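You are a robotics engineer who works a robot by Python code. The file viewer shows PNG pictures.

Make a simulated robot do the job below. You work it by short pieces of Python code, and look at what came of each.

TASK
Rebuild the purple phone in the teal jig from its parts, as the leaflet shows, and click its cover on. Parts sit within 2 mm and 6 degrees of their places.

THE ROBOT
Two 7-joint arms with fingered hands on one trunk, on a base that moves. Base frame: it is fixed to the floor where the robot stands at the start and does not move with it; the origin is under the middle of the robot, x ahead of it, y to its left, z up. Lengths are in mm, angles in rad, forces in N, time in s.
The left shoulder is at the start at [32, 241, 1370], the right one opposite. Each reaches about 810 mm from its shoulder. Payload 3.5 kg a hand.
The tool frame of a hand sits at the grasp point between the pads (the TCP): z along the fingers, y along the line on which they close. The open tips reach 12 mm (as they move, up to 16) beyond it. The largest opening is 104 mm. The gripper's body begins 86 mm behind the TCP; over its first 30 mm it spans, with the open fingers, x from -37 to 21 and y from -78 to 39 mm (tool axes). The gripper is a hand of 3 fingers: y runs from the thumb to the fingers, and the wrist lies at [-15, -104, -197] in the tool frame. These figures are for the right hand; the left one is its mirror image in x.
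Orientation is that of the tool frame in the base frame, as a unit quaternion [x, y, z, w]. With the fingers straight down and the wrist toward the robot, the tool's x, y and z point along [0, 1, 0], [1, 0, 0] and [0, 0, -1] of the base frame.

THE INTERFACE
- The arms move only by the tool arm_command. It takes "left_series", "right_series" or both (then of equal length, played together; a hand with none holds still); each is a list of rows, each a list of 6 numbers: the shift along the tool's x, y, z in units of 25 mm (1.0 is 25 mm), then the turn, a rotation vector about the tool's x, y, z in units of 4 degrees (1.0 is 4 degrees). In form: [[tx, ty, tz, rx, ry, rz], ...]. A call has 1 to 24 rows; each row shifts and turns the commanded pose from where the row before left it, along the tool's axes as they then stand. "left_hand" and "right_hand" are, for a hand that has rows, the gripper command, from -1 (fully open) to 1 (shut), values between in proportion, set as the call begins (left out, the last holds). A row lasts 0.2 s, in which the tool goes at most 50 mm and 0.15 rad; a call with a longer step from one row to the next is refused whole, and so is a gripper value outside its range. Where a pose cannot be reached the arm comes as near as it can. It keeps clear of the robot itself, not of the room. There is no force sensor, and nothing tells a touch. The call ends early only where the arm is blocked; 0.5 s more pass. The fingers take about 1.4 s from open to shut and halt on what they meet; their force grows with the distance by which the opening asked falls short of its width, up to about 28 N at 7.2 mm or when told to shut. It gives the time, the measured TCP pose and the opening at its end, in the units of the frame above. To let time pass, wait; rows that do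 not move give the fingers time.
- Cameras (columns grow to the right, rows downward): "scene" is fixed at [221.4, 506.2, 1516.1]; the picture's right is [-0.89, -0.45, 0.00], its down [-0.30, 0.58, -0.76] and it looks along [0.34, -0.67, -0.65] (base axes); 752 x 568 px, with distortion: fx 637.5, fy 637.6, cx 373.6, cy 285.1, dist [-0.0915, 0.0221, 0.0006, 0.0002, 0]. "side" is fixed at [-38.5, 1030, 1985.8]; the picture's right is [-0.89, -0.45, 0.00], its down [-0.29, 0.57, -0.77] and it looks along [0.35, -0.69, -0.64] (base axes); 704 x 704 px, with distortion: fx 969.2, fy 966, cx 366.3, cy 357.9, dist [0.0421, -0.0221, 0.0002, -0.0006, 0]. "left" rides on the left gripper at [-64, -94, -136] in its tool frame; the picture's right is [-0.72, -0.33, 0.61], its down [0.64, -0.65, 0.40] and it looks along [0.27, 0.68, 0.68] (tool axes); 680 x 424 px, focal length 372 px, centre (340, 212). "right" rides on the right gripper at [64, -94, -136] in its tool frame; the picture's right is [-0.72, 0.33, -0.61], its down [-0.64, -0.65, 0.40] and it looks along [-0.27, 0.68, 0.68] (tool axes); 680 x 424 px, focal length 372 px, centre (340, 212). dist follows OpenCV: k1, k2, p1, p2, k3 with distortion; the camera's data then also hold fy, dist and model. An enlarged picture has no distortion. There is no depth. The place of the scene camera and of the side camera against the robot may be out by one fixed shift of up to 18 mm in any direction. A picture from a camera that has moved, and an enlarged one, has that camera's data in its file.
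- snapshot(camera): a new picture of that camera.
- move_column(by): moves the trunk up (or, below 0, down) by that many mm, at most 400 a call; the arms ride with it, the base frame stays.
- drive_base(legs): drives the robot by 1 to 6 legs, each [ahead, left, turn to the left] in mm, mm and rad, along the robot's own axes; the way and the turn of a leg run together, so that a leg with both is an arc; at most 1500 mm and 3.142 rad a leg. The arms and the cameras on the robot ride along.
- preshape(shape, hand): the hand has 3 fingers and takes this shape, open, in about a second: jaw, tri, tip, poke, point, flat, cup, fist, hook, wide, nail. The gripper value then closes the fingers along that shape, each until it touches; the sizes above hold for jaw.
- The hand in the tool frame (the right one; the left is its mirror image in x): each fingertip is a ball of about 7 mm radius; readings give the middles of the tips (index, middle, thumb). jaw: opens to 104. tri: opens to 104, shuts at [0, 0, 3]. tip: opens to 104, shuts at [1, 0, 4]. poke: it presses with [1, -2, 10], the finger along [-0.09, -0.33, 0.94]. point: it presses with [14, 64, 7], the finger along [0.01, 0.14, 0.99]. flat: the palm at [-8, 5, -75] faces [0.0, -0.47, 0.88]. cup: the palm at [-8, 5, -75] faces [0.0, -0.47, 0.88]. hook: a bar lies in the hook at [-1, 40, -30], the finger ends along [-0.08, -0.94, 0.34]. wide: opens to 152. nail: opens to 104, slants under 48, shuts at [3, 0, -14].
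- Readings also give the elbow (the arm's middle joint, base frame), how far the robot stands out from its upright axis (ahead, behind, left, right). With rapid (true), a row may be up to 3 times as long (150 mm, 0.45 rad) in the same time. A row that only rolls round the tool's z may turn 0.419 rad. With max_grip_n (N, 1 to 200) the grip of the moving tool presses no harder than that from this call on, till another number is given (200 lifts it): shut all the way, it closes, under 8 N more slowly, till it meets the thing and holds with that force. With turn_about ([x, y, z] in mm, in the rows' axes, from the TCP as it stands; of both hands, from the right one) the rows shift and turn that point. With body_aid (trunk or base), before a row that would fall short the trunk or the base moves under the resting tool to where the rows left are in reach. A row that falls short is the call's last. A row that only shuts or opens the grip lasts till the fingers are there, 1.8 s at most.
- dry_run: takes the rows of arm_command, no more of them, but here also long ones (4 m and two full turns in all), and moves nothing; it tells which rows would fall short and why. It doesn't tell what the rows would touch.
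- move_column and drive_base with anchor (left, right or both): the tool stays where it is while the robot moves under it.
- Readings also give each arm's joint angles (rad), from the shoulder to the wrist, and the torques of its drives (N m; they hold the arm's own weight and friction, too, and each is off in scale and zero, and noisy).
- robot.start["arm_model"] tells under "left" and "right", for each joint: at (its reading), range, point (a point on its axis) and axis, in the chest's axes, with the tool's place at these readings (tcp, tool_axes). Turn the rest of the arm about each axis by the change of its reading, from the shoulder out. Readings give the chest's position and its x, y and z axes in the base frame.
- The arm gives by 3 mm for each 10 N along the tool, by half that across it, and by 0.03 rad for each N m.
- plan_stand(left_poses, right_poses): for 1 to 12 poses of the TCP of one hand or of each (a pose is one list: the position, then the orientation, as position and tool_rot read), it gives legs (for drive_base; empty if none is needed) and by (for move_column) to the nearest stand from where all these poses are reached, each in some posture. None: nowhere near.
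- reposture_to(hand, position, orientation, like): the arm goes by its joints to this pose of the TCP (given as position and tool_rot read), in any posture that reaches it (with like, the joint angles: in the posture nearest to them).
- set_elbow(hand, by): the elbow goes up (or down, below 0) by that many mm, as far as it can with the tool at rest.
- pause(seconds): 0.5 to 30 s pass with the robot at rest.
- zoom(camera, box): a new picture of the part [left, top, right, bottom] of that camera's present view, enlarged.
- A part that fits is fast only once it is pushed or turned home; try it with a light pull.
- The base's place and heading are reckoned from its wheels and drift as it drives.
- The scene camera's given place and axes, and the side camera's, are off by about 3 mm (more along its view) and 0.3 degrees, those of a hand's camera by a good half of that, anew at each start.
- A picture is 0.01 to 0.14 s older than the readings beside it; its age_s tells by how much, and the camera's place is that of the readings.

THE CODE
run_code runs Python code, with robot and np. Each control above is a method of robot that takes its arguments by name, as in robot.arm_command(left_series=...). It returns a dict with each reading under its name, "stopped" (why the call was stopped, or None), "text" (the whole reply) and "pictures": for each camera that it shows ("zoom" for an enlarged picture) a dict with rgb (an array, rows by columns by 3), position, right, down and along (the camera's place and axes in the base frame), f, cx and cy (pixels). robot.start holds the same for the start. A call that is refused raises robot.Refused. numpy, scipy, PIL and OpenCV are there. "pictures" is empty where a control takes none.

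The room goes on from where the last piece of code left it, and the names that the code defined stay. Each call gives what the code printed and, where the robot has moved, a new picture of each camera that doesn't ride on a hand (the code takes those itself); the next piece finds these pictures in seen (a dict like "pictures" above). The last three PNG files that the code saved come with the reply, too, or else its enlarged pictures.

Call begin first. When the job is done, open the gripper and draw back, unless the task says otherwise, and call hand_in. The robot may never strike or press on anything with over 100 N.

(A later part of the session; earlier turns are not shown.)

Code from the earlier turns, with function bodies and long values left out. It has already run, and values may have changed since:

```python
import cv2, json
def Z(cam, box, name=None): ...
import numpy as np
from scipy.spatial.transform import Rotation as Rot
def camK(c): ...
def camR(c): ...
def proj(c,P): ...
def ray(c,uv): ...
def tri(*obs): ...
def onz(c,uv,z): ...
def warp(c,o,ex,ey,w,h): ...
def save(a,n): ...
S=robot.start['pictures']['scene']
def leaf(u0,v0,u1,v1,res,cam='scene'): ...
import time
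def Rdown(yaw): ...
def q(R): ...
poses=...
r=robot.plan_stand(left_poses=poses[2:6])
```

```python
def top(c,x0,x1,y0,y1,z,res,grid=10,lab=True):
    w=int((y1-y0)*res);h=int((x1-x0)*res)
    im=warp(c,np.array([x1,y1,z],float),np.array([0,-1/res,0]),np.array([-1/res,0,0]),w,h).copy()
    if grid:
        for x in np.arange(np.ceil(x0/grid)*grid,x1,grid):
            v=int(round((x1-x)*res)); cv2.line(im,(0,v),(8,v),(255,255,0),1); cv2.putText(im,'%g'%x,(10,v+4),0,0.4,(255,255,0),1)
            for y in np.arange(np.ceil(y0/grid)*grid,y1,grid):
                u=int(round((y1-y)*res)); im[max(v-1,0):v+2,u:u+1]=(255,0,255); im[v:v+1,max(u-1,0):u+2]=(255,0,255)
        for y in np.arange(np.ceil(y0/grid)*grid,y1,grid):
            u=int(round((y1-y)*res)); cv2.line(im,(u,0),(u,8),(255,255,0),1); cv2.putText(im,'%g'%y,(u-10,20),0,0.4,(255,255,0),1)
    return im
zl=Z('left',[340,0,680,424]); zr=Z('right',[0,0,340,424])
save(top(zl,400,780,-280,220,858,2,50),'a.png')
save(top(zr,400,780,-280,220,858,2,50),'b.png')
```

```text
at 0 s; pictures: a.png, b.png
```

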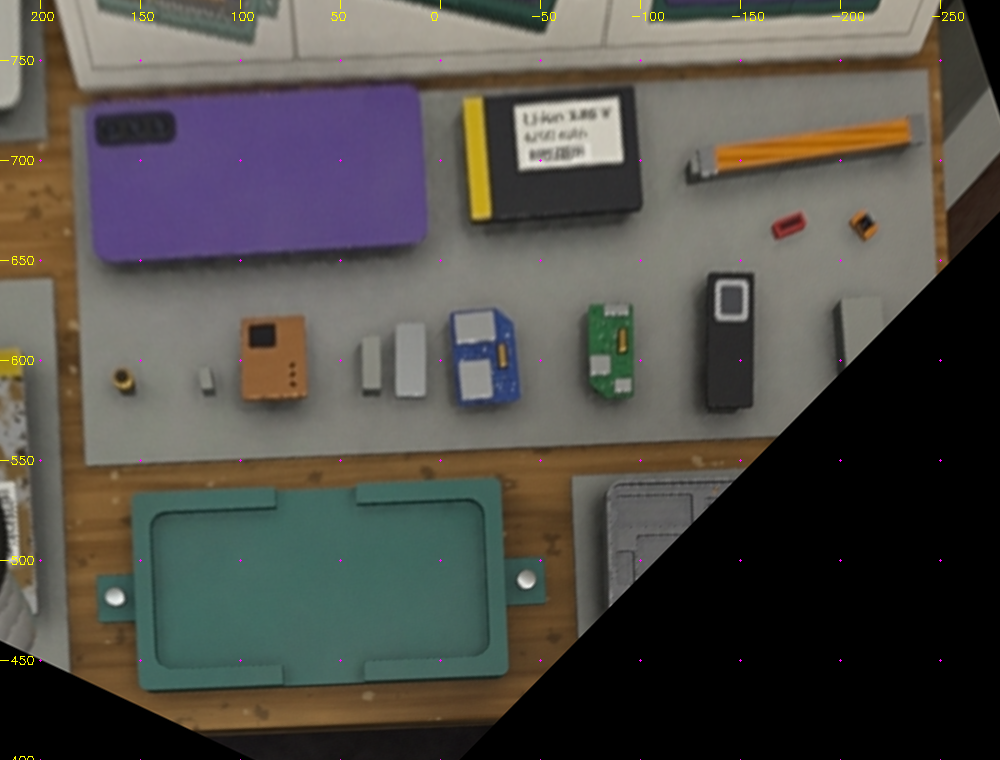

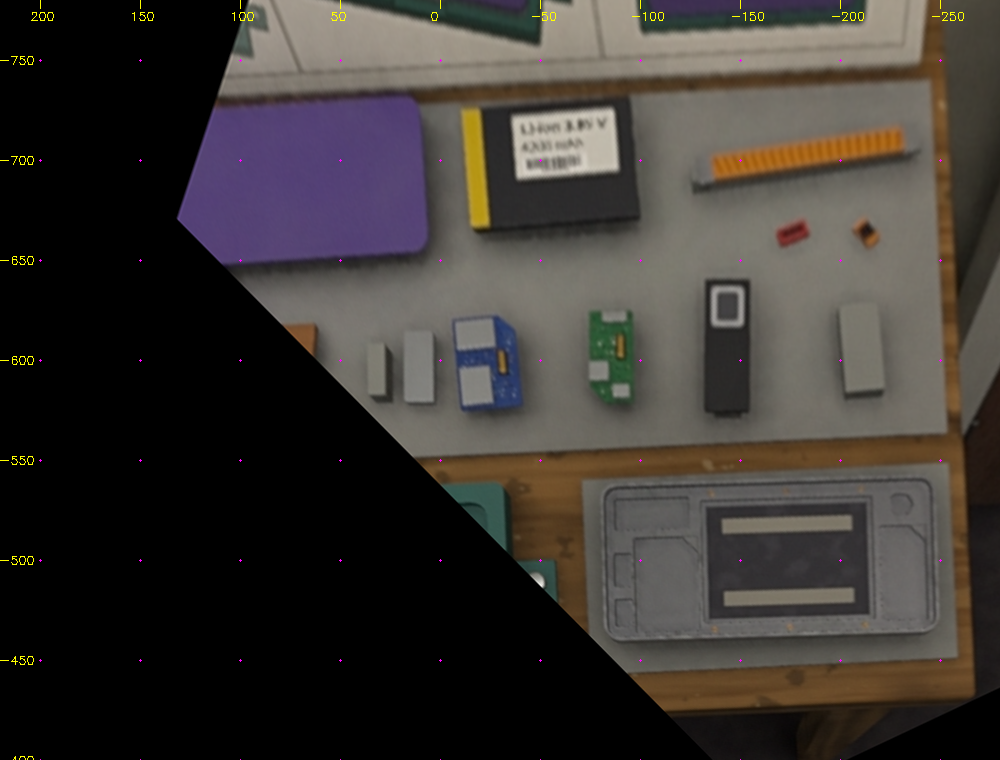

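```python
from scipy.optimize import least_squares
AM=robot.start['arm_model']
def rv2m(a,t):
    K=np.array([[0,-a[2],a[1]],[a[2],0,-a[0]],[-a[1],a[0],0]]);return np.eye(3)+np.sin(t)*K+(1-np.cos(t))*K@K
MOD={}
for h in AM:
    m=AM[h];ax=np.array(m['axis']);ax/=np.linalg.norm(ax,axis=1)[:,None]
    MOD[h]=(np.array(m['at']),np.array(m['range']),np.array(m['point']),ax,np.array(m['tcp']),np.array(m['tool_axes']).T)
def fk(h,qq,full=False):
    at,rg,pt,ax,tcp,TA=MOD[h];R=np.eye(3);t=np.zeros(3);P=[];A=[]
    for i in range(7):
        P.append(R@pt[i]+t);A.append(R@ax[i])
        Ri=rv2m(ax[i],qq[i]-at[i]);t=t+R@(pt[i]-Ri@pt[i]);R=R@Ri
    if full: return R@tcp+t,R@TA,np.array(P),np.array(A)
    return R@tcp+t,R@TA
def ik(h,p,R,q0,margin=0.05,it=60):
    rg=MOD[h][1];lo=rg[:,0]+margin;hi=rg[:,1]-margin;qq=np.clip(np.array(q0,float),lo,hi)
    for k in range(it):
        pp,RR,P,A=fk(h,qq,True)
        e=np.r_[(p-pp)/300,Rot.from_matrix(R@RR.T).as_rotvec()]
        if np.abs(e).max()<1e-3: return qq,True
        J=np.vstack([np.cross(A,pp-P).T/300,A.T])
        for _ in range(3):
            dq=J.T@np.linalg.solve(J@J.T+0.003*np.eye(6),e)
            bad=((qq<=lo+1e-9)&(dq<0))|((qq>=hi-1e-9)&(dq>0))
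            if not bad.any():break
            J=J.copy();J[:,bad]=0
        n=np.abs(dq).max()
        if n>0.4:dq*=0.4/n
        qq=np.clip(qq+dq,lo,hi)
    return qq,False
def yawrange(h,p,chest):
    p=np.array(p,float)-chest; out=[]
    y0=30 if h=='right' else -30
    q0,ok=ik(h,p,Rdown(y0),MOD[h][0],it=150)
    if not ok: return None
    for s in (-1,1):
        y=y0;qq=q0
        while abs(y)<200:
            q2,ok=ik(h,p,Rdown(y+s*10),qq)
            if not ok:break
            y+=s*10;qq=q2
        out.append(y)
    return out
pts={'jigL':[488,135,865],'jigR':[488,-10,865],'frame':[500,-165,865],'motor':[590,158,860],'green':[600,-85,860],'fcam':[668,-213,850],'cover':[690,90,865],'flex':[705,-183,860]}
for chest in ([12,0,1370],[100,0,1220],[100,0,1120],[130,100,1200],[130,150,1200]):
    print(chest)
    for h in ('right','left'):
        print('  ',h,{k:yawrange(h,v,np.array(chest)) for k,v in pts.items()})
```

```text
[12, 0, 1370]
   right {'jigL': [30, 50], 'jigR': [-50, 90], 'frame': [-90, 90], 'motor': None, 'green': None, 'fcam': None, 'cover': None, 'flex': None}
   left {'jigL': [-100, 90], 'jigR': [-90, 40], 'frame': None, 'motor': [-40, 40], 'green': None, 'fcam': None, 'cover': None, 'flex': None}
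[100, 0, 1220]
   right {'jigL': [-20, 130], 'jigR': [-40, 200], 'frame': [-70, 200], 'motor': [10, 80], 'green': [-80, 120], 'fcam': [-90, 80], 'cover': [10, 40], 'flex': [-70, 60]}
   left {'jigL': [-200, 70], 'jigR': [-200, 40], 'frame': [-120, 0], 'motor': [-130, 90], 'green': [-90, 30], 'fcam': None, 'cover': [-70, 60], 'flex': None}
[100, 0, 1120]
   right {'jigL': [0, 140], 'jigR': [-10, 200], 'frame': [-80, 200], 'motor': [0, 90], 'green': [-50, 140], 'fcam': [-100, 90], 'cover': [0, 60], 'flex': [-80, 70]}
   left {'jigL': [-200, 30], 'jigR': [-200, 10], 'frame': [-130, 10], 'motor': [-160, 60], 'green': [-110, 40], 'fcam': None, 'cover': [-80, 70], 'flex': None}
[130, 100, 1200]
   right {'jigL': [-30, 200], 'jigR': [-50, 200], 'frame': [-90, 200], 'motor': [-50, 120], 'green': [-80, 190], 'fcam': [-120, 90], 'cover': [-50, 80], 'flex': [-100, 70]}
   left {'jigL': [-200, 40], 'jigR': [-160, 20], 'frame': None, 'motor': [-150, 60], 'green': [-80, -20], 'fcam': None, 'cover': [-80, 40], 'flex': None}
[130, 150, 1200]
   right {'jigL': [-40, 200], 'jigR': [-60, 200], 'frame': [-100, 200], 'motor': [-50, 140], 'green': [-90, 190], 'fcam': [-120, 80], 'cover': [-70, 90], 'flex': [-100, 60]}
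   left {'jigL': [-200, 30], 'jigR': [-140, 10], 'frame': None, 'motor': [-140, 50], 'green': None, 'fcam': None, 'cover': [-70, 20], 'flex': None}
at 0 s; pictures: none, as the robot has not moved
```

```python
r=robot.move_column(by=-120); print(r['text'])
r=robot.drive_base(legs=[[100,90,0]]); print(r['text'])
ST=r
```

```text
clock: 2.0
left_position: [455.5, 92.1, 1027.2]
left_tool_rot: [0.707, 0.707, -0.004, 0.0]
left_grip_width: 103.6
left_shape: jaw
left_fingertips: [[-5.9, 58.3, 2.7], [11.4, 59.0, 3.7], [0.1, -58.8, 2.3]]
left_joint angles: [0.524, -0.236, -0.346, 2.143, -0.314, -2.0, 0.171]
left_joint torques: [9.03, -3.71, -0.26, 3.46, 0.05, 0.63, 0.06]
left_elbow: [201.3, 162.7, 996.4]
right_position: [468.9, -226.4, 998.5]
right_tool_rot: [0.707, 0.707, 0.0, 0.001]
right_grip_width: 103.7
right_shape: jaw
right_fingertips: [[5.6, 57.9, 2.6], [-11.1, 58.6, 4.6], [0.0, -59.1, 2.1]]
right_joint angles: [0.48, 0.29, -0.175, 2.196, 0.241, -1.873, 0.321]
right_joint torques: [8.52, 2.25, 1.57, 3.31, -0.16, 0.61, 0.04]
right_elbow: [187.7, -319.1, 993.4]
trunk travel left (down, up): [-345.0, 409.0]
robot x, y, heading: [-2.6, 1.1, 0.002]
stands out: [545.0, 240.0, 304.0, 383.0]
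chest position: [32.2, -0.1, 1253.1]
chest axes: [[0.9957, 0.0, -0.0923], [0.0, 1.0, 0.0], [0.0923, 0.0, 0.9957]]
clock: 3.6
left_position: [553.3, 182.2, 1028.0]
left_tool_rot: [0.706, 0.708, -0.005, -0.001]
left_grip_width: 103.6
left_shape: jaw
left_fingertips: [[-5.9, 58.3, 2.7], [11.4, 59.0, 3.7], [0.1, -58.8, 2.3]]
left_joint angles: [0.524, -0.234, -0.346, 2.143, -0.312, -2.0, 0.173]
left_joint torques: [9.55, -3.7, -0.26, 3.2, 0.02, 0.51, -0.02]
left_elbow: [295.5, 251.0, 998.4]
right_position: [565.4, -135.0, 997.5]
right_tool_rot: [0.706, 0.708, 0.0, 0.0]
right_grip_width: 103.7
right_shape: jaw
right_fingertips: [[5.6, 57.9, 2.6], [-11.1, 58.6, 4.6], [0.0, -59.1, 2.1]]
right_joint angles: [0.48, 0.29, -0.175, 2.194, 0.241, -1.873, 0.321]
right_joint torques: [9.16, 1.79, 1.72, 3.26, -0.14, 0.49, 0.07]
right_elbow: [286.1, -229.4, 996.1]
trunk travel left (down, up): [-347.0, 407.0]
robot x, y, heading: [94.9, 89.1, 0.005]
stands out: [546.0, 240.0, 304.0, 382.0]
chest position: [131.0, 89.8, 1253.1]
chest axes: [[0.9956, 0.003, -0.0934], [-0.0031, 1.0, -0.0003], [0.0934, 0.0006, 0.9956]]
at 4 s; pictures: scene, side
```

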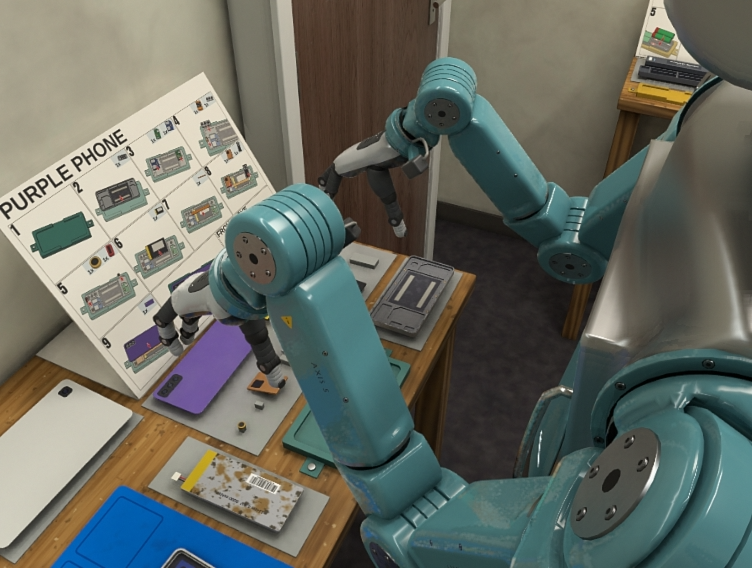

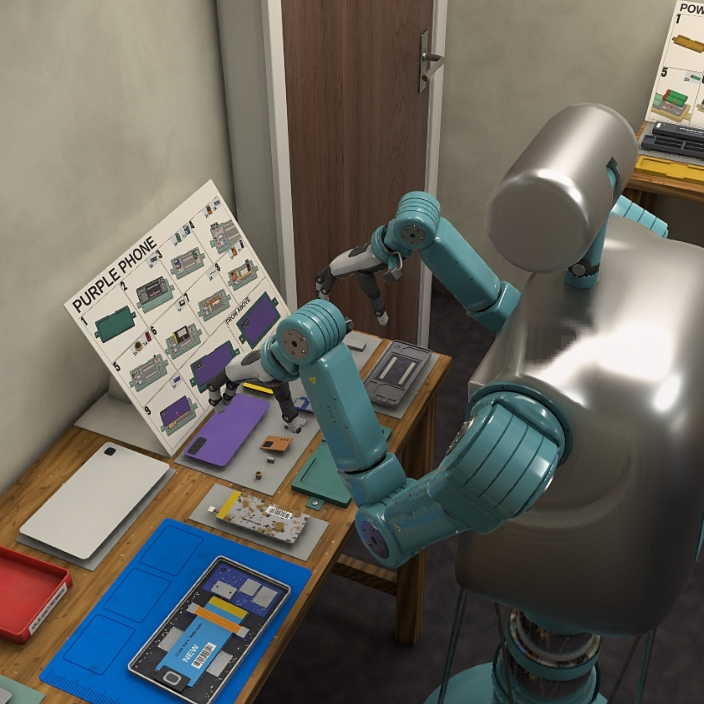

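```python
from scipy.spatial.transform import Slerp
CMD={}
def meas(h,r=None):
    r=r or ST
    return np.array(r[h+'_position'],float),Rot.from_quat(r[h+'_tool_rot']).as_matrix()
def sync(h): CMD[h]=meas(h)
sync('left');sync('right')
def rows_to(p0,R0,p1,R1,step=30,rstep=0.12,nmin=1):
    ang=Rot.from_matrix(R0.T@R1).as_rotvec()
    n=max(nmin,int(np.ceil(np.linalg.norm(p1-p0)/step-1e-9)),int(np.ceil(np.linalg.norm(ang)/rstep-1e-9)))
    rows=[];R=R0
    for i in range(n):
        dt=R.T@(p1-p0)/n/25; dr=ang/n
        rows.append([*map(float,dt),*map(float,np.degrees(dr)/4)])
        R=R@Rot.from_rotvec(dr).as_matrix()
    return rows
def show(h):
    p,R=meas(h);pc,Rc=CMD[h]
    print(h,'p',p,'err',p-pc,'rerr',np.degrees(Rot.from_matrix(R@Rc.T).as_rotvec()),'w',ST[h+'_grip_width'],'elb',ST[h+'_elbow'],'chz',ST['chest position'][2],'stop',ST['stopped'])
def go(h,p=None,R=None,step=30,rstep=0.12,g=None,nmin=1,v=True,**kw):
    global ST
    p0,R0=CMD[h]; p=p0 if p is None else np.array(p,float); R=R0 if R is None else R
    rows=rows_to(p0,R0,p,R,step,rstep,nmin)
    for i in range(0,len(rows),24):
        a={h+'_series':rows[i:i+24]}
        if g is not None: a[h+'_hand']=float(g)
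        ST=robot.arm_command(**a,**kw)
        if ST['stopped']:
            print('STOPPED',ST['stopped']); sync(h); show(h); raise RuntimeError('stopped')
    CMD[h]=(p,R)
    if v: show(h)
    return ST
def dry(h,p,R):
    rows=rows_to(*CMD[h],np.array(p,float),R,60,0.25)
    print(robot.dry_run(**{h+'_series':rows})['text'])
dry('left',[540,440,1000],Rdown(-10))
go('left',[540,440,1000],Rdown(-10)); print(ST['text'], ST['pictures'].keys())
```

```text
every row is in reach
left fingertips at the last pose, as now bent (base frame): [[595.0, 424.0, 997.0], [599.0, 441.0, 996.0], [481.0, 450.0, 997.0]]
left p [538.4 442.  999.2] err [-1.6  2.  -0.8] rerr [-0.32  0.03 -0.14] w 104.0 elb [236.6, 482.6, 1004.2] chz 1253.1 stop None
clock: 5.9
left_position: [538.4, 442.0, 999.2]
left_tool_rot: [0.767, 0.642, -0.002, 0.002]
left_grip_width: 104.0
left_shape: jaw
left_fingertips: [[-5.9, 58.3, 2.7], [11.4, 59.0, 3.7], [0.1, -58.8, 2.3]]
left_joint angles: [0.323, 0.508, 0.25, 2.147, 0.682, -1.768, -0.033]
left_joint torques: [7.39, 5.65, 2.93, 3.5, -0.05, 0.66, 0.0]
left_elbow: [236.6, 482.6, 1004.2]
right_position: [565.3, -134.9, 997.6]
right_tool_rot: [0.706, 0.708, 0.0, 0.0]
right_grip_width: 103.7
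right_shape: jaw
right_fingertips: [[5.6, 57.9, 2.6], [-11.1, 58.6, 4.6], [0.0, -59.1, 2.1]]
right_joint angles: [0.48, 0.29, -0.175, 2.194, 0.241, -1.871, 0.321]
right_joint torques: [9.54, 2.36, 1.67, 2.94, -0.21, 0.52, 0.06]
right_elbow: [287.5, -230.1, 989.2]
left joints allow a turn about the tool's z of: [3.491, -0.698]
trunk travel left (down, up): [-347.0, 407.0]
robot x, y, heading: [95.2, 89.4, 0.005]
stands out: [545.0, 240.0, 458.0, 383.0]
chest position: [130.9, 89.8, 1253.1]
chest axes: [[0.9957, 0.003, -0.0929], [-0.003, 1.0, 0.0], [0.0929, 0.0003, 0.9957]] dict_keys([])
at 6 s; pictures: scene, side
```

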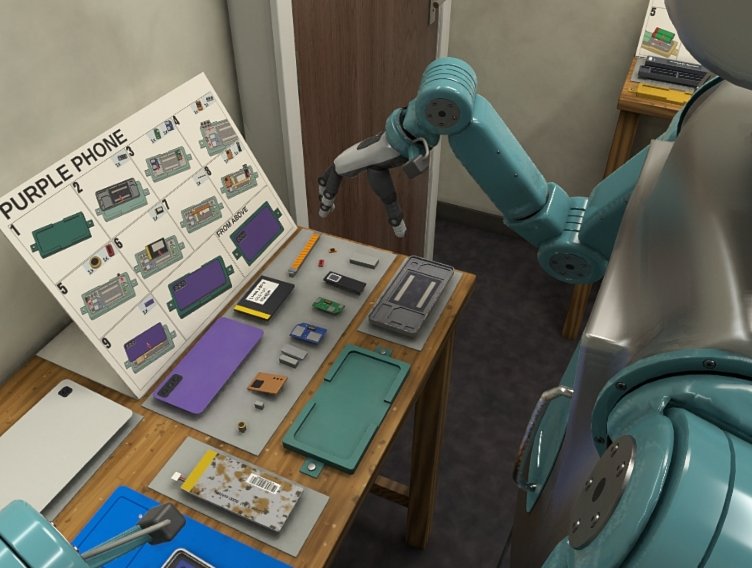

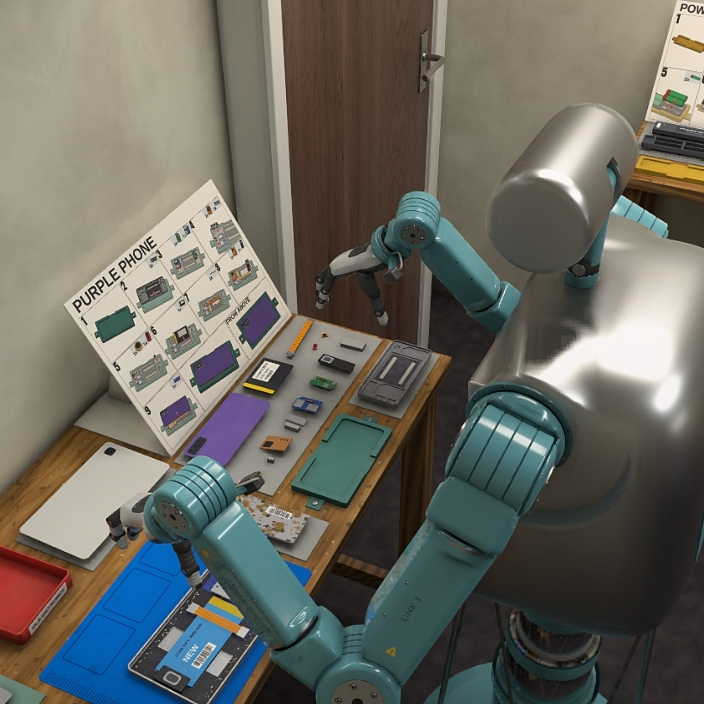

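```python
ST=robot.preshape(shape='nail',hand='right'); print(ST['right_grip_width'],ST['right_fingertips'])
go('right',[565,-100,960],Rdown(0))
ims=[];NAIL=[]
for g in (-1,-0.6,-0.3,0,0.2,0.4,0.6,0.7,0.8,0.9,1):
    go('right',g=g,v=False,nmin=2)
    print(g,ST['right_grip_width'],ST['right_fingertips'],ST['right_position'])
    NAIL.append((g,ST['right_grip_width'],ST['right_fingertips']))
    if g in (-0.3,0.2,0.7,1):
        uv=proj(S,np.array([565,-100,975]))
        ims.append(Z('scene',[uv[0]-60,uv[1]-45,uv[0]+60,uv[1]+45])['rgb'])
save(np.vstack([np.hstack(ims[:2]),np.hstack(ims[2:])]),'a.png')
save(robot.snapshot(camera='right')['pictures']['right']['rgb'],'b.png')
```

```text
97.8 [[0.6, 58.0, 2.8], [-8.2, -3.9, -42.0], [0.0, -59.1, 2.1]]
right p [567.5 -99.6 960.5] err [2.5 0.4 0.5] rerr [-0.08  0.08  0.16] w 97.9 elb [274.3, -215.3, 979.2] chz 1253.1 stop None
-1 97.9 [[0.6, 58.0, 2.8], [-9.3, -4.4, -47.4], [-0.4, -60.3, 2.1]] [567.4, -99.8, 960.7]
-0.6 81.4 [[1.0, 49.8, 4.2], [-9.3, -4.4, -47.4], [-0.2, -48.7, 3.0]] [567.4, -99.8, 960.8]
-0.3 69.1 [[0.2, 38.0, 0.3], [-9.3, -4.4, -47.4], [1.5, -39.2, 1.7]] [567.4, -99.8, 960.8]
0 53.1 [[0.8, 29.5, -10.0], [-9.6, -4.7, -48.2], [-0.2, -29.7, -11.1]] [567.4, -99.8, 960.8]
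0.2 43.1 [[1.5, 27.5, -14.1], [-8.9, -3.7, -46.9], [0.9, -29.0, -15.2]] [567.4, -99.8, 960.7]
0.4 29.6 [[2.2, 20.3, -14.9], [-8.7, -4.5, -49.1], [2.7, -21.7, -15.0]] [567.4, -99.8, 960.7]
0.6 20.4 [[1.8, 18.4, -14.0], [-9.1, -3.9, -47.0], [2.1, -17.7, -14.7]] [567.4, -99.8, 960.7]
0.7 15.4 [[2.9, 15.2, -14.0], [-9.1, -3.9, -47.0], [3.2, -16.2, -15.0]] [567.4, -99.8, 960.8]
0.8 11.2 [[2.5, 12.9, -14.6], [-9.1, -3.9, -47.0], [2.1, -13.0, -15.0]] [567.4, -99.8, 960.8]
0.9 4.4 [[3.2, 9.8, -13.1], [-9.1, -3.9, -47.0], [3.2, -9.8, -15.7]] [567.4, -99.8, 960.7]
1 0.0 [[4.3, 3.7, -15.2], [-7.7, -4.7, -51.2], [2.5, -5.7, -15.8]] [567.4, -99.8, 960.8]
at 21 s; pictures: scene, side, a.png, b.png
```

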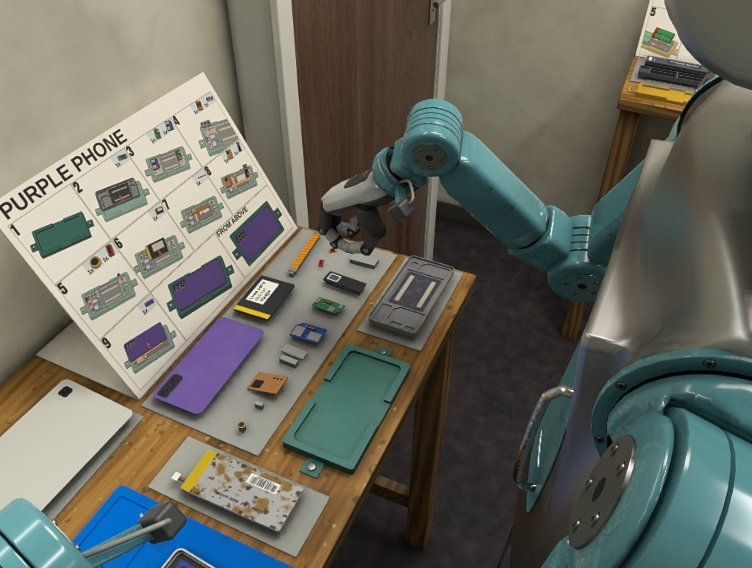

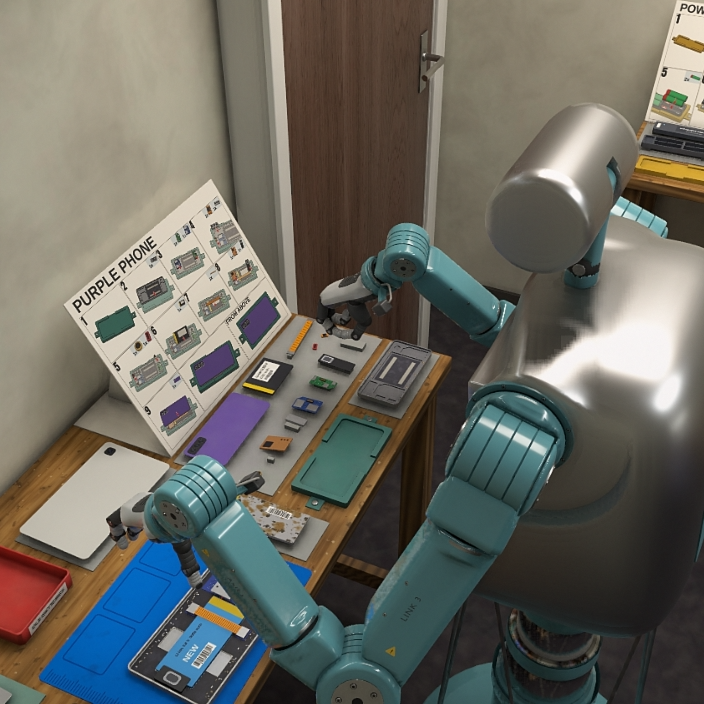

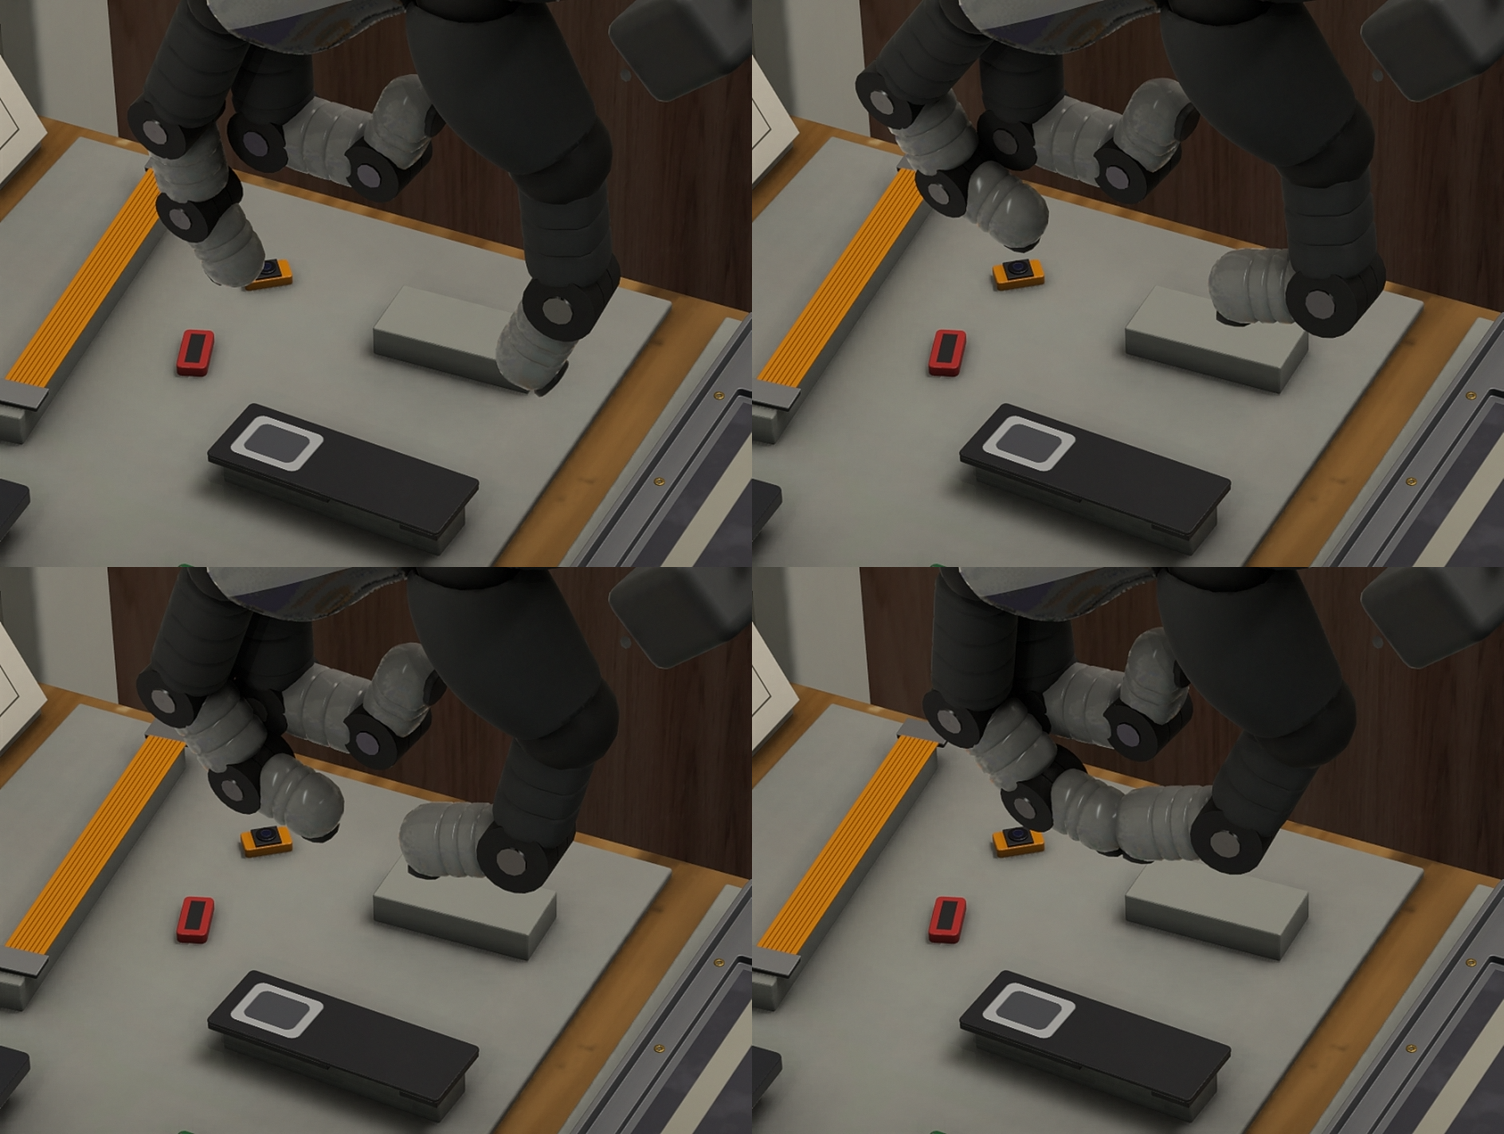

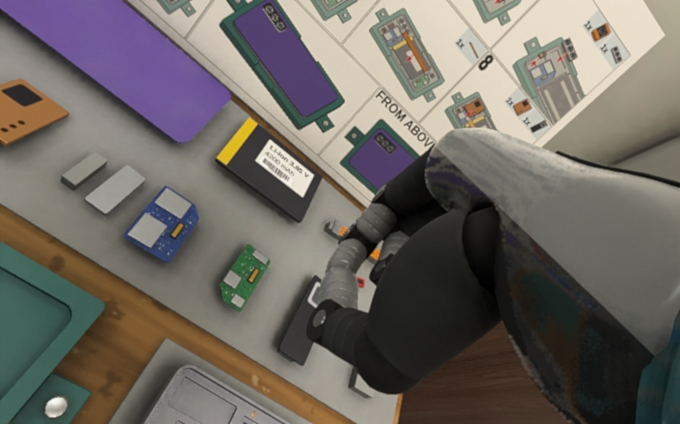

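```python
SZ={'scene':(752,568),'side':(704,704),'left':(680,424),'right':(680,424)}
def hires(cam,box=None,k=3):
    W_,H_=SZ[cam]
    box=[0,0,W_,H_] if box is None else [max(0,box[0]),max(0,box[1]),min(W_,box[2]),min(H_,box[3])]
    tw,th=W_/k,H_/k
    nx=max(1,int(np.ceil((box[2]-box[0]-tw)/(tw*0.94)-1e-6))+1);ny=max(1,int(np.ceil((box[3]-box[1]-th)/(th*0.94)-1e-6))+1)
    xs=np.linspace(box[0],box[2]-tw,nx) if nx>1 else [np.clip((box[0]+box[2]-tw)/2,0,W_-tw)]
    ys=np.linspace(box[1],box[3]-th,ny) if ny>1 else [np.clip((box[1]+box[3]-th)/2,0,H_-th)]
    T=[Z(cam,[x,y,x+tw,y+th]) for y in ys for x in xs]
    if len(T)==1: out=dict(T[0])
    else:
        f=np.median([t['f'] for t in T])
        ext=np.array([[-t['cx']/t['f'],-t['cy']/t['f'],(t['rgb'].shape[1]-t['cx'])/t['f'],(t['rgb'].shape[0]-t['cy'])/t['f']] for t in T])*f
        cx,cy=-ext[:,0].min(),-ext[:,1].min();w=int(ext[:,2].max()+cx);h=int(ext[:,3].max()+cy)
        acc=np.zeros((h,w,3),np.float32);ws=np.zeros((h,w),np.float32)
        for t in T:
            s=f/t['f'];M=np.array([[s,0,cx-s*t['cx']],[0,s,cy-s*t['cy']]])
            hh,ww=t['rgb'].shape[:2]
            wt=np.minimum(np.minimum(np.arange(ww),np.arange(ww)[::-1])[None,:],np.minimum(np.arange(hh),np.arange(hh)[::-1])[:,None]).astype(np.float32)
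            wt=cv2.warpAffine(np.clip(wt-1,0,15),M,(w,h))
            acc+=cv2.warpAffine(t['rgb'],M,(w,h),flags=cv2.INTER_CUBIC,borderMode=cv2.BORDER_REPLICATE)*wt[...,None];ws+=wt
        out=dict(T[0]);out.update(rgb=np.clip(acc/np.maximum(ws,1e-6)[...,None],0,255).astype(np.uint8),f=f,cx=cx,cy=cy)
    out['cam']=cam
    if cam in ('left','right'): out['tool']=meas(cam)
    return out
t=time.time()
v=hires('right',[0,0,400,424],3); print(time.time()-t,v['rgb'].shape,v['f'],v['cx'],v['cy'])
VIEWS=[v]
for p,yw in (([470,-200,920],0),([470,-60,910],0),([480,20,910],0),([580,-200,915],0),([600,0,915],0),([540,-120,910],45),([560,80,910],45),([580,-130,910],90),([540,40,910],90),([660,-100,915],90)):
    go('right',p,Rdown(yw))
    VIEWS.append(hires('right',[0,0,400,424],3))
print(time.time()-t)
save(np.vstack([np.hstack([cv2.resize(v['rgb'],(300,318)) for v in VIEWS[i:i+5]]) for i in (1,6)]),'a.png')
```

```text
7.7909324169158936 (1270, 1199, 3) 1113.6 1018.4925405405405 635.1
right p [ 470.5 -201.2  920.6] err [ 0.5 -1.2  0.6] rerr [ 0.08 -0.08  0.32] w 0.0 elb [131.8, -283.5, 977.8] chz 1253.1 stop None
right p [472.5 -60.9 910.9] err [ 2.5 -0.9  0.9] rerr [0.   0.   0.16] w 0.0 elb [169.5, -202.1, 948.6] chz 1252.9 stop None
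right p [481.5  19.  911.4] err [ 1.5 -1.   1.4] rerr [0.   0.   0.16] w 0.0 elb [227.0, -180.7, 958.7] chz 1253.1 stop None
right p [ 581.3 -201.8  915.2] err [ 1.3 -1.8  0.2] rerr [0.16 0.   0.16] w 0.0 elb [237.1, -306.7, 1003.4] chz 1253.1 stop None
right p [598.   -0.3 915.5] err [-2.  -0.3  0.5] rerr [-0.08  0.08  0.16] w 0.0 elb [312.6, -193.5, 996.7] chz 1253.2 stop None
right p [ 542.8 -119.8  910.2] err [2.8 0.2 0.2] rerr [ 0.06 -0.15  0.08] w 0.0 elb [253.0, -352.3, 1045.1] chz 1252.7 stop None
right p [560.9  79.4 912.7] err [ 0.9 -0.6  2.7] rerr [ 0.    0.   -0.03] w 0.0 elb [330.7, -205.9, 1013.8] chz 1252.7 stop None
right p [ 581.2 -131.   912.2] err [ 1.2 -1.   2.2] rerr [ 0.34 -0.11  0.11] w 0.0 elb [330.4, -322.6, 1076.7] chz 1252.7 stop None
right p [541.   40.1 909.8] err [ 1.   0.1 -0.2] rerr [-0.   -0.11  0.  ] w 0.0 elb [351.7, -248.3, 1045.0] chz 1252.7 stop None
right p [ 661.3 -100.6  916.4] err [ 1.3 -0.6  1.4] rerr [ 0.23 -0.11  0.11] w 0.0 elb [402.0, -251.0, 1108.8] chz 1252.7 stop None
93.90227794647217
at 39 s; pictures: scene, side, a.png
```

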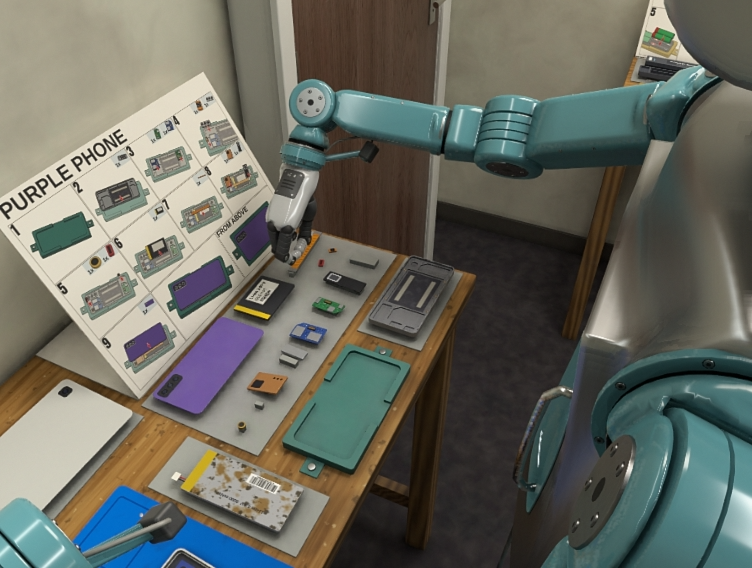

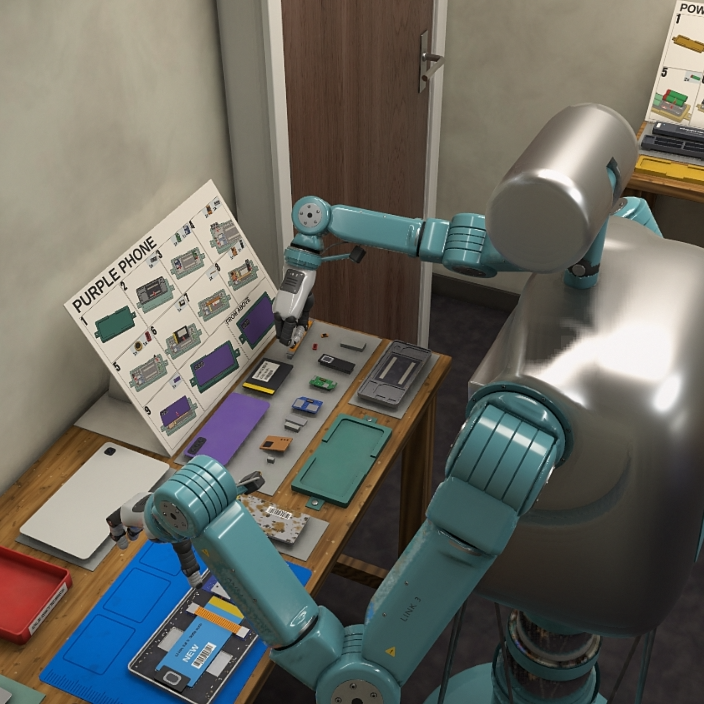

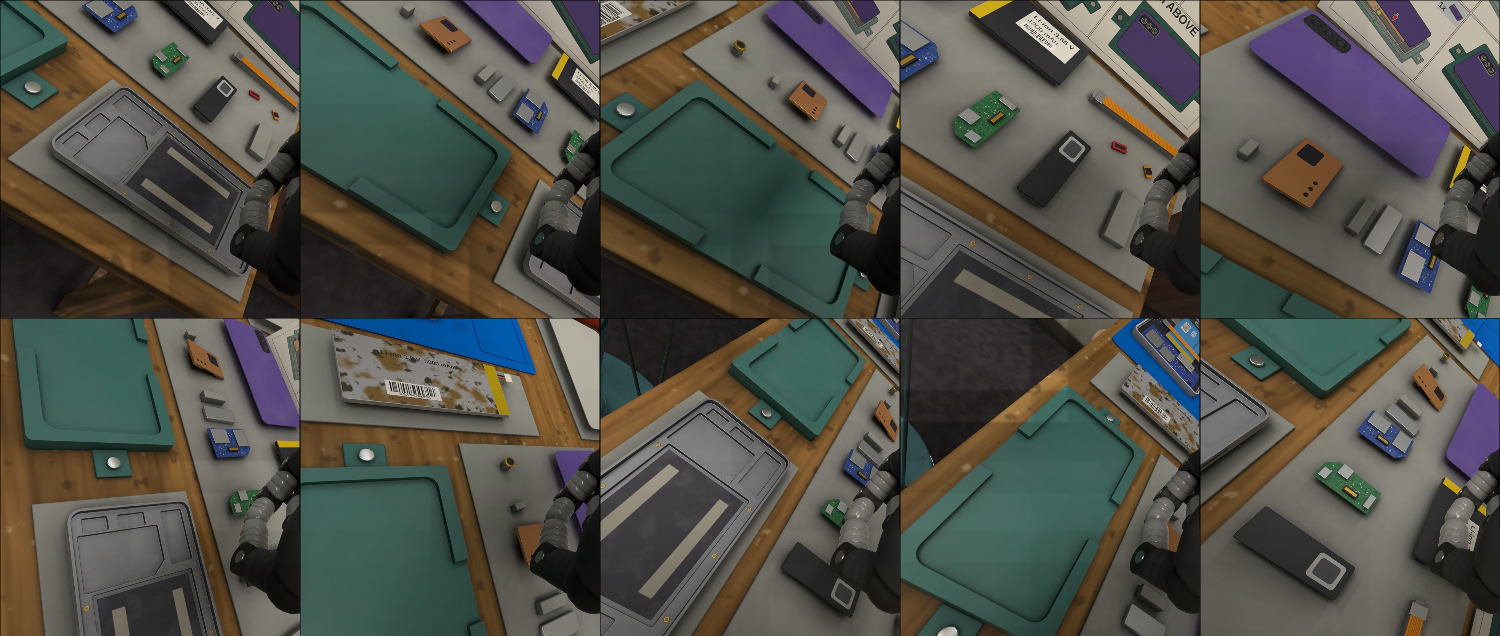

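```python
go('right',[560,-220,1000],Rdown(45))
SC0=hires('scene',[130,215,480,530],5); SD0=hires('side',[170,300,450,550],5)
print(SC0['rgb'].shape,SD0['rgb'].shape)
ALL=VIEWS+[SC0,SD0]
sift=cv2.SIFT_create(contrastThreshold=0.008,edgeThreshold=8)
RES=4;X0,X1,Y0,Y1=410,745,-270,330;ZR=855
def feats(v,off=np.zeros(3)):
    vv=dict(v);vv['position']=v['position']+off
    w=int((Y1-Y0)*RES);h=int((X1-X0)*RES);o=np.array([X1,Y1,ZR],float)
    im=warp(vv,o,np.array([0,-1/RES,0]),np.array([-1/RES,0,0]),w,h)
    m=np.full(v['rgb'].shape[:2],255,np.uint8)
    if v['cam']=='right':
        s=v['f']/371.7
        poly=np.array([[300,300],[320,240],[370,180],[440,110],[680,110],[680,430],[370,430],[300,345]],float)
        poly=(poly-[340,212])*s+[v['cx'],v['cy']]; cv2.fillPoly(m,[poly.astype(np.int32)],0)
    m[(v['rgb'].sum(2)==0)]=0
    vm=dict(vv);vm['rgb']=m
    mk=cv2.erode((warp(vm,o,np.array([0,-1/RES,0]),np.array([-1/RES,0,0]),w,h)>250).astype(np.uint8),np.ones((15,15),np.uint8))
    g=cv2.cvtColor(im,cv2.COLOR_RGB2GRAY)
    kp=sift.detect(g,mk)
    seen_=set();k2=[]
    for k in kp:
        key=(round(k.pt[0]),round(k.pt[1]))
        if key in seen_ or k.size>30: continue
        seen_.add(key);k.angle=0;k2.append(k)
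    kp,de=sift.compute(g,k2)
    pt=np.array([k.pt for k in kp])-0.25
    P=np.c_[X1-pt[:,1]/RES,Y1-pt[:,0]/RES,np.full(len(pt),ZR)]
    return dict(P=P,uv=proj(vv,P),de=de/np.linalg.norm(de,axis=1)[:,None],im=im,sz=np.array([k.size for k in kp]))
F=[feats(v) for v in ALL]
print([len(f['P']) for f in F])
save(cv2.resize(np.vstack([F[-2]['im'],F[1]['im']]),None,fx=0.5,fy=0.5,interpolation=cv2.INTER_AREA),'a.png')
```

```text
right p [ 560.1 -220.8 1000.7] err [ 0.1 -0.8  0.7] rerr [-0.03 -0.36 -0.18] w 0.0 elb [248.7, -404.5, 1118.0] chz 1252.7 stop None
(1582, 1766, 3) (1251, 1399, 3)
[1043, 1480, 933, 742, 1439, 496, 900, 1376, 986, 1052, 1093, 4602, 6356]
at 41 s; pictures: scene, side, a.png
```

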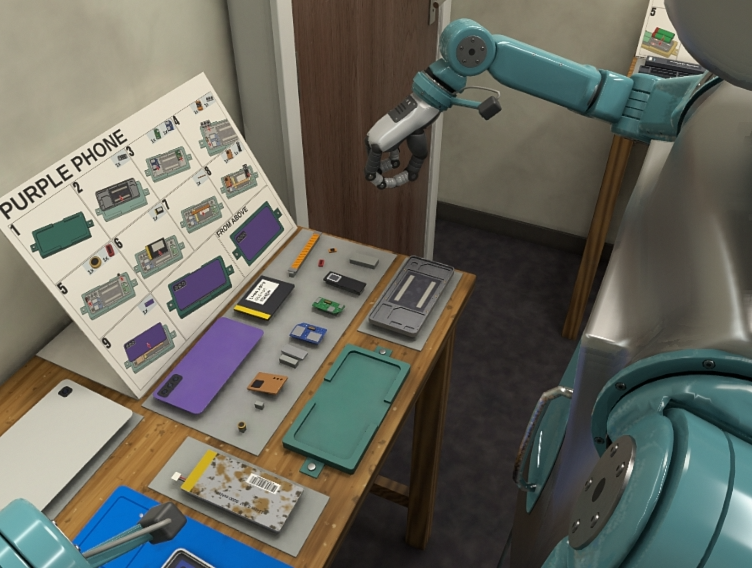

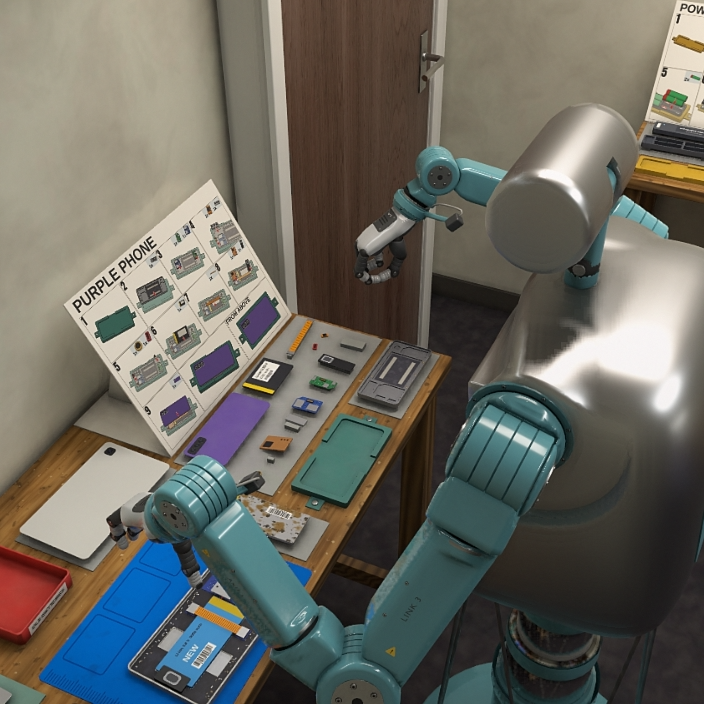

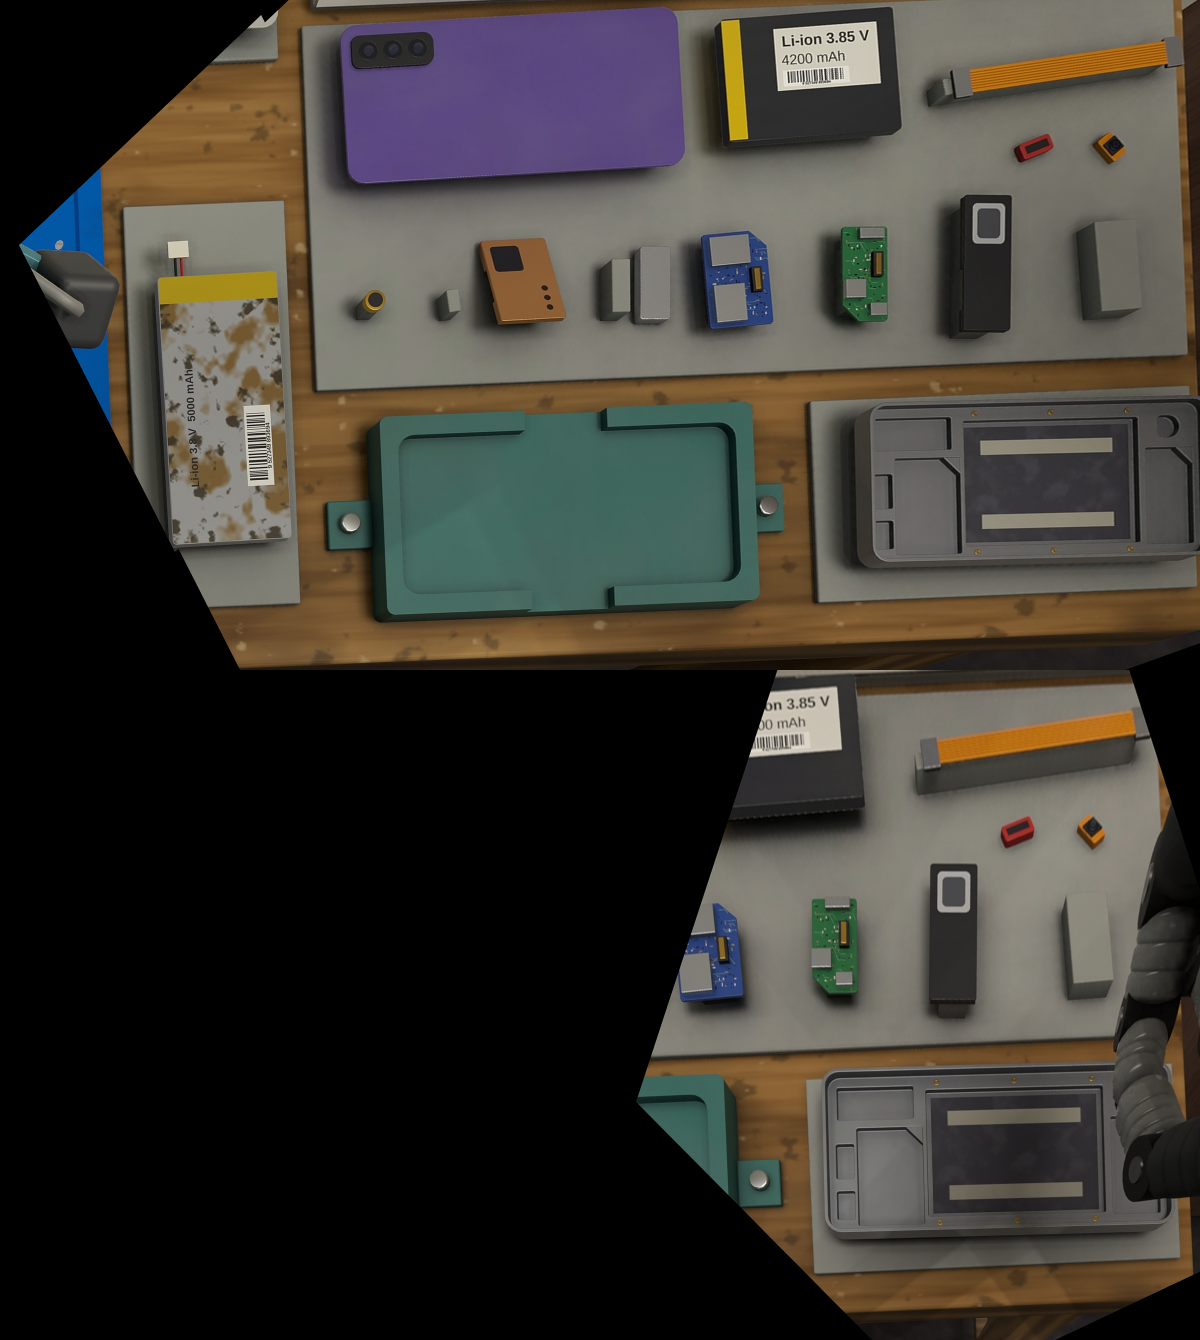

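```python
def rays(c,uv):
    v=np.c_[(uv[:,0]-c['cx'])/c['f'],(uv[:,1]-c['cy'])/c['f'],np.ones(len(uv))]@camR(c)
    return v/np.linalg.norm(v,axis=1)[:,None]
def match(fa,fb,gate=35):
    s=fa['de']@fb['de'].T
    d=np.linalg.norm(fa['P'][:,None,:2]-fb['P'][None,:,:2],axis=2)
    s[d>gate]=0; s[np.abs(np.log(fa['sz'][:,None]/fb['sz'][None,:]))>0.35]=0
    j=s.argmax(1);b=s.max(1);s2=np.partition(s,-2,axis=1)[:,-2];i=np.arange(len(j))
    ok=(s.argmax(0)[j]==i)&(np.sqrt(2-2*np.minimum(b,1))<0.7*np.sqrt(2-2*np.minimum(s2,1)))&(b>0.9)
    return i[ok],j[ok]
PAIRS=[]
for a in range(len(ALL)):
    for b in range(a+1,len(ALL)):
        i,j=match(F[a],F[b])
        if len(i)>=8: PAIRS.append((a,b,i,j))
print(len(PAIRS),sum(len(p[2]) for p in PAIRS))
# nominal mount
MN=[(v['tool'][1].T@(v['position']-v['tool'][0]),camR(v)@v['tool'][1]) for v in VIEWS]
print(np.array([m[0] for m in MN])); 
MP=np.mean([m[0] for m in MN],0); MR=Rot.from_matrix([m[1] for m in MN]).mean().as_matrix()
print(MP,MR)
print(np.array([np.degrees(Rot.from_matrix(m[1]@MR.T).as_rotvec()) for m in MN]))
```

```text
63 7290
[[  62.27  -94.12 -133.9 ]
 [  63.31  -91.75 -134.74]
 [  62.56  -93.02 -134.7 ]
 [  61.76  -92.03 -134.2 ]
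 [  62.45  -91.92 -135.92]
 [  62.87  -92.11 -135.16]
 [  60.79  -95.31 -135.12]
 [  63.03  -94.5  -134.6 ]
 [  63.03  -96.48 -133.41]
 [  62.43  -95.2  -135.83]
 [  62.23  -97.54 -134.62]]
[  62.43  -94.   -134.74] [[-0.72  0.33 -0.61]
 [-0.64 -0.65  0.4 ]
 [-0.27  0.68  0.68]]
[[-0.04  0.08 -0.06]
 [ 0.08 -0.07 -0.14]
 [-0.07  0.11  0.07]
 [ 0.07 -0.06 -0.01]
 [-0.04  0.06  0.14]
 [-0.01 -0.05 -0.08]
 [-0.06 -0.16  0.08]
 [-0.01 -0.1  -0.04]
 [ 0.11  0.07  0.13]
 [-0.09  0.   -0.03]
 [ 0.07  0.11 -0.06]]
at 41 s; pictures: none, as the robot has not moved
```

```python
r=robot.zoom(camera='right',box=[0,0,200,100]); print(r.keys()); print(r['text'])
print(ST['right_position'],ST['right_tool_rot'],ST['clock'])
for i in range(3):
    r=robot.pause(seconds=0.5); print(r['right_position'],r['right_tool_rot'],r['clock'],r['right_joint angles'])
    p=robot.snapshot(camera='right')['pictures']['right']; P,R=meas('right',r); print(R.T@(p['position']-P),p['position'])
save(np.zeros((8,8,3),np.uint8),'a.png')
```

```text
dict_keys(['stopped', 'text', '3.40 times; it has an f, cx and cy of its own', 'pictures'])
3.40 times; it has an f, cx and cy of its own
[560.1, -220.8, 1000.7] [0.384, 0.923, 0.001, 0.003] 40.9
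[560.3, -220.9, 1000.6] [0.382, 0.924, 0.0, 0.002] 41.4 [0.548, 1.035, -0.311, 1.913, 1.354, -1.281, -0.3]
[  61.01  -93.9  -135.17] [ 450.3 -244.1 1135.4]
[560.3, -220.9, 1000.7] [0.382, 0.924, 0.0, 0.002] 41.9 [0.548, 1.035, -0.311, 1.913, 1.354, -1.281, -0.3]
[  61.01  -93.9  -135.07] [ 450.3 -244.1 1135.4]
[560.3, -220.8, 1000.7] [0.382, 0.924, 0.0, 0.002] 42.4 [0.548, 1.035, -0.311, 1.913, 1.354, -1.281, -0.3]
[  60.94  -93.97 -135.07] [ 450.3 -244.1 1135.4]
at 42 s; pictures: scene, side, a.png
```

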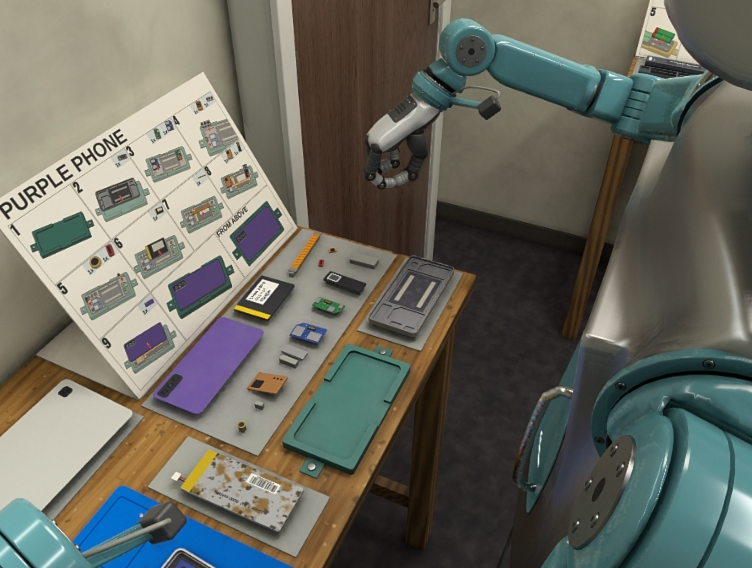

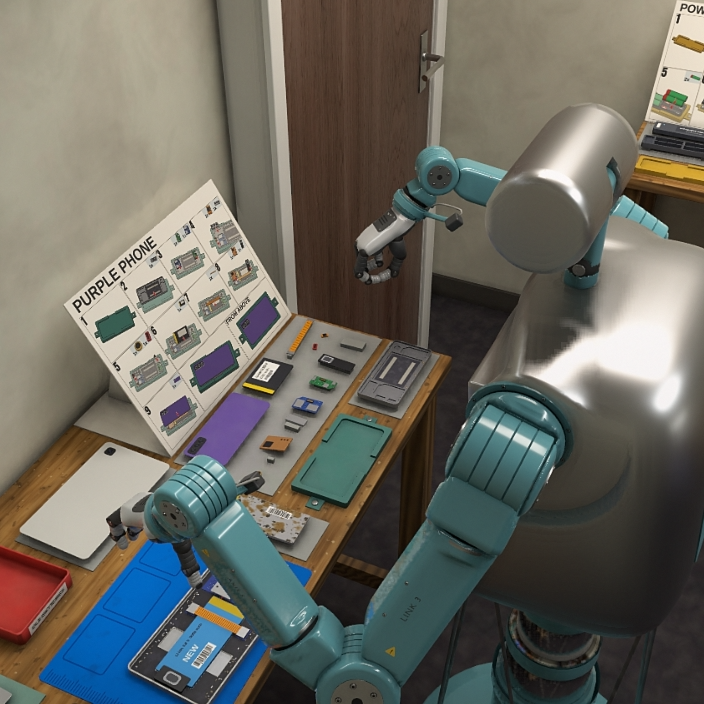

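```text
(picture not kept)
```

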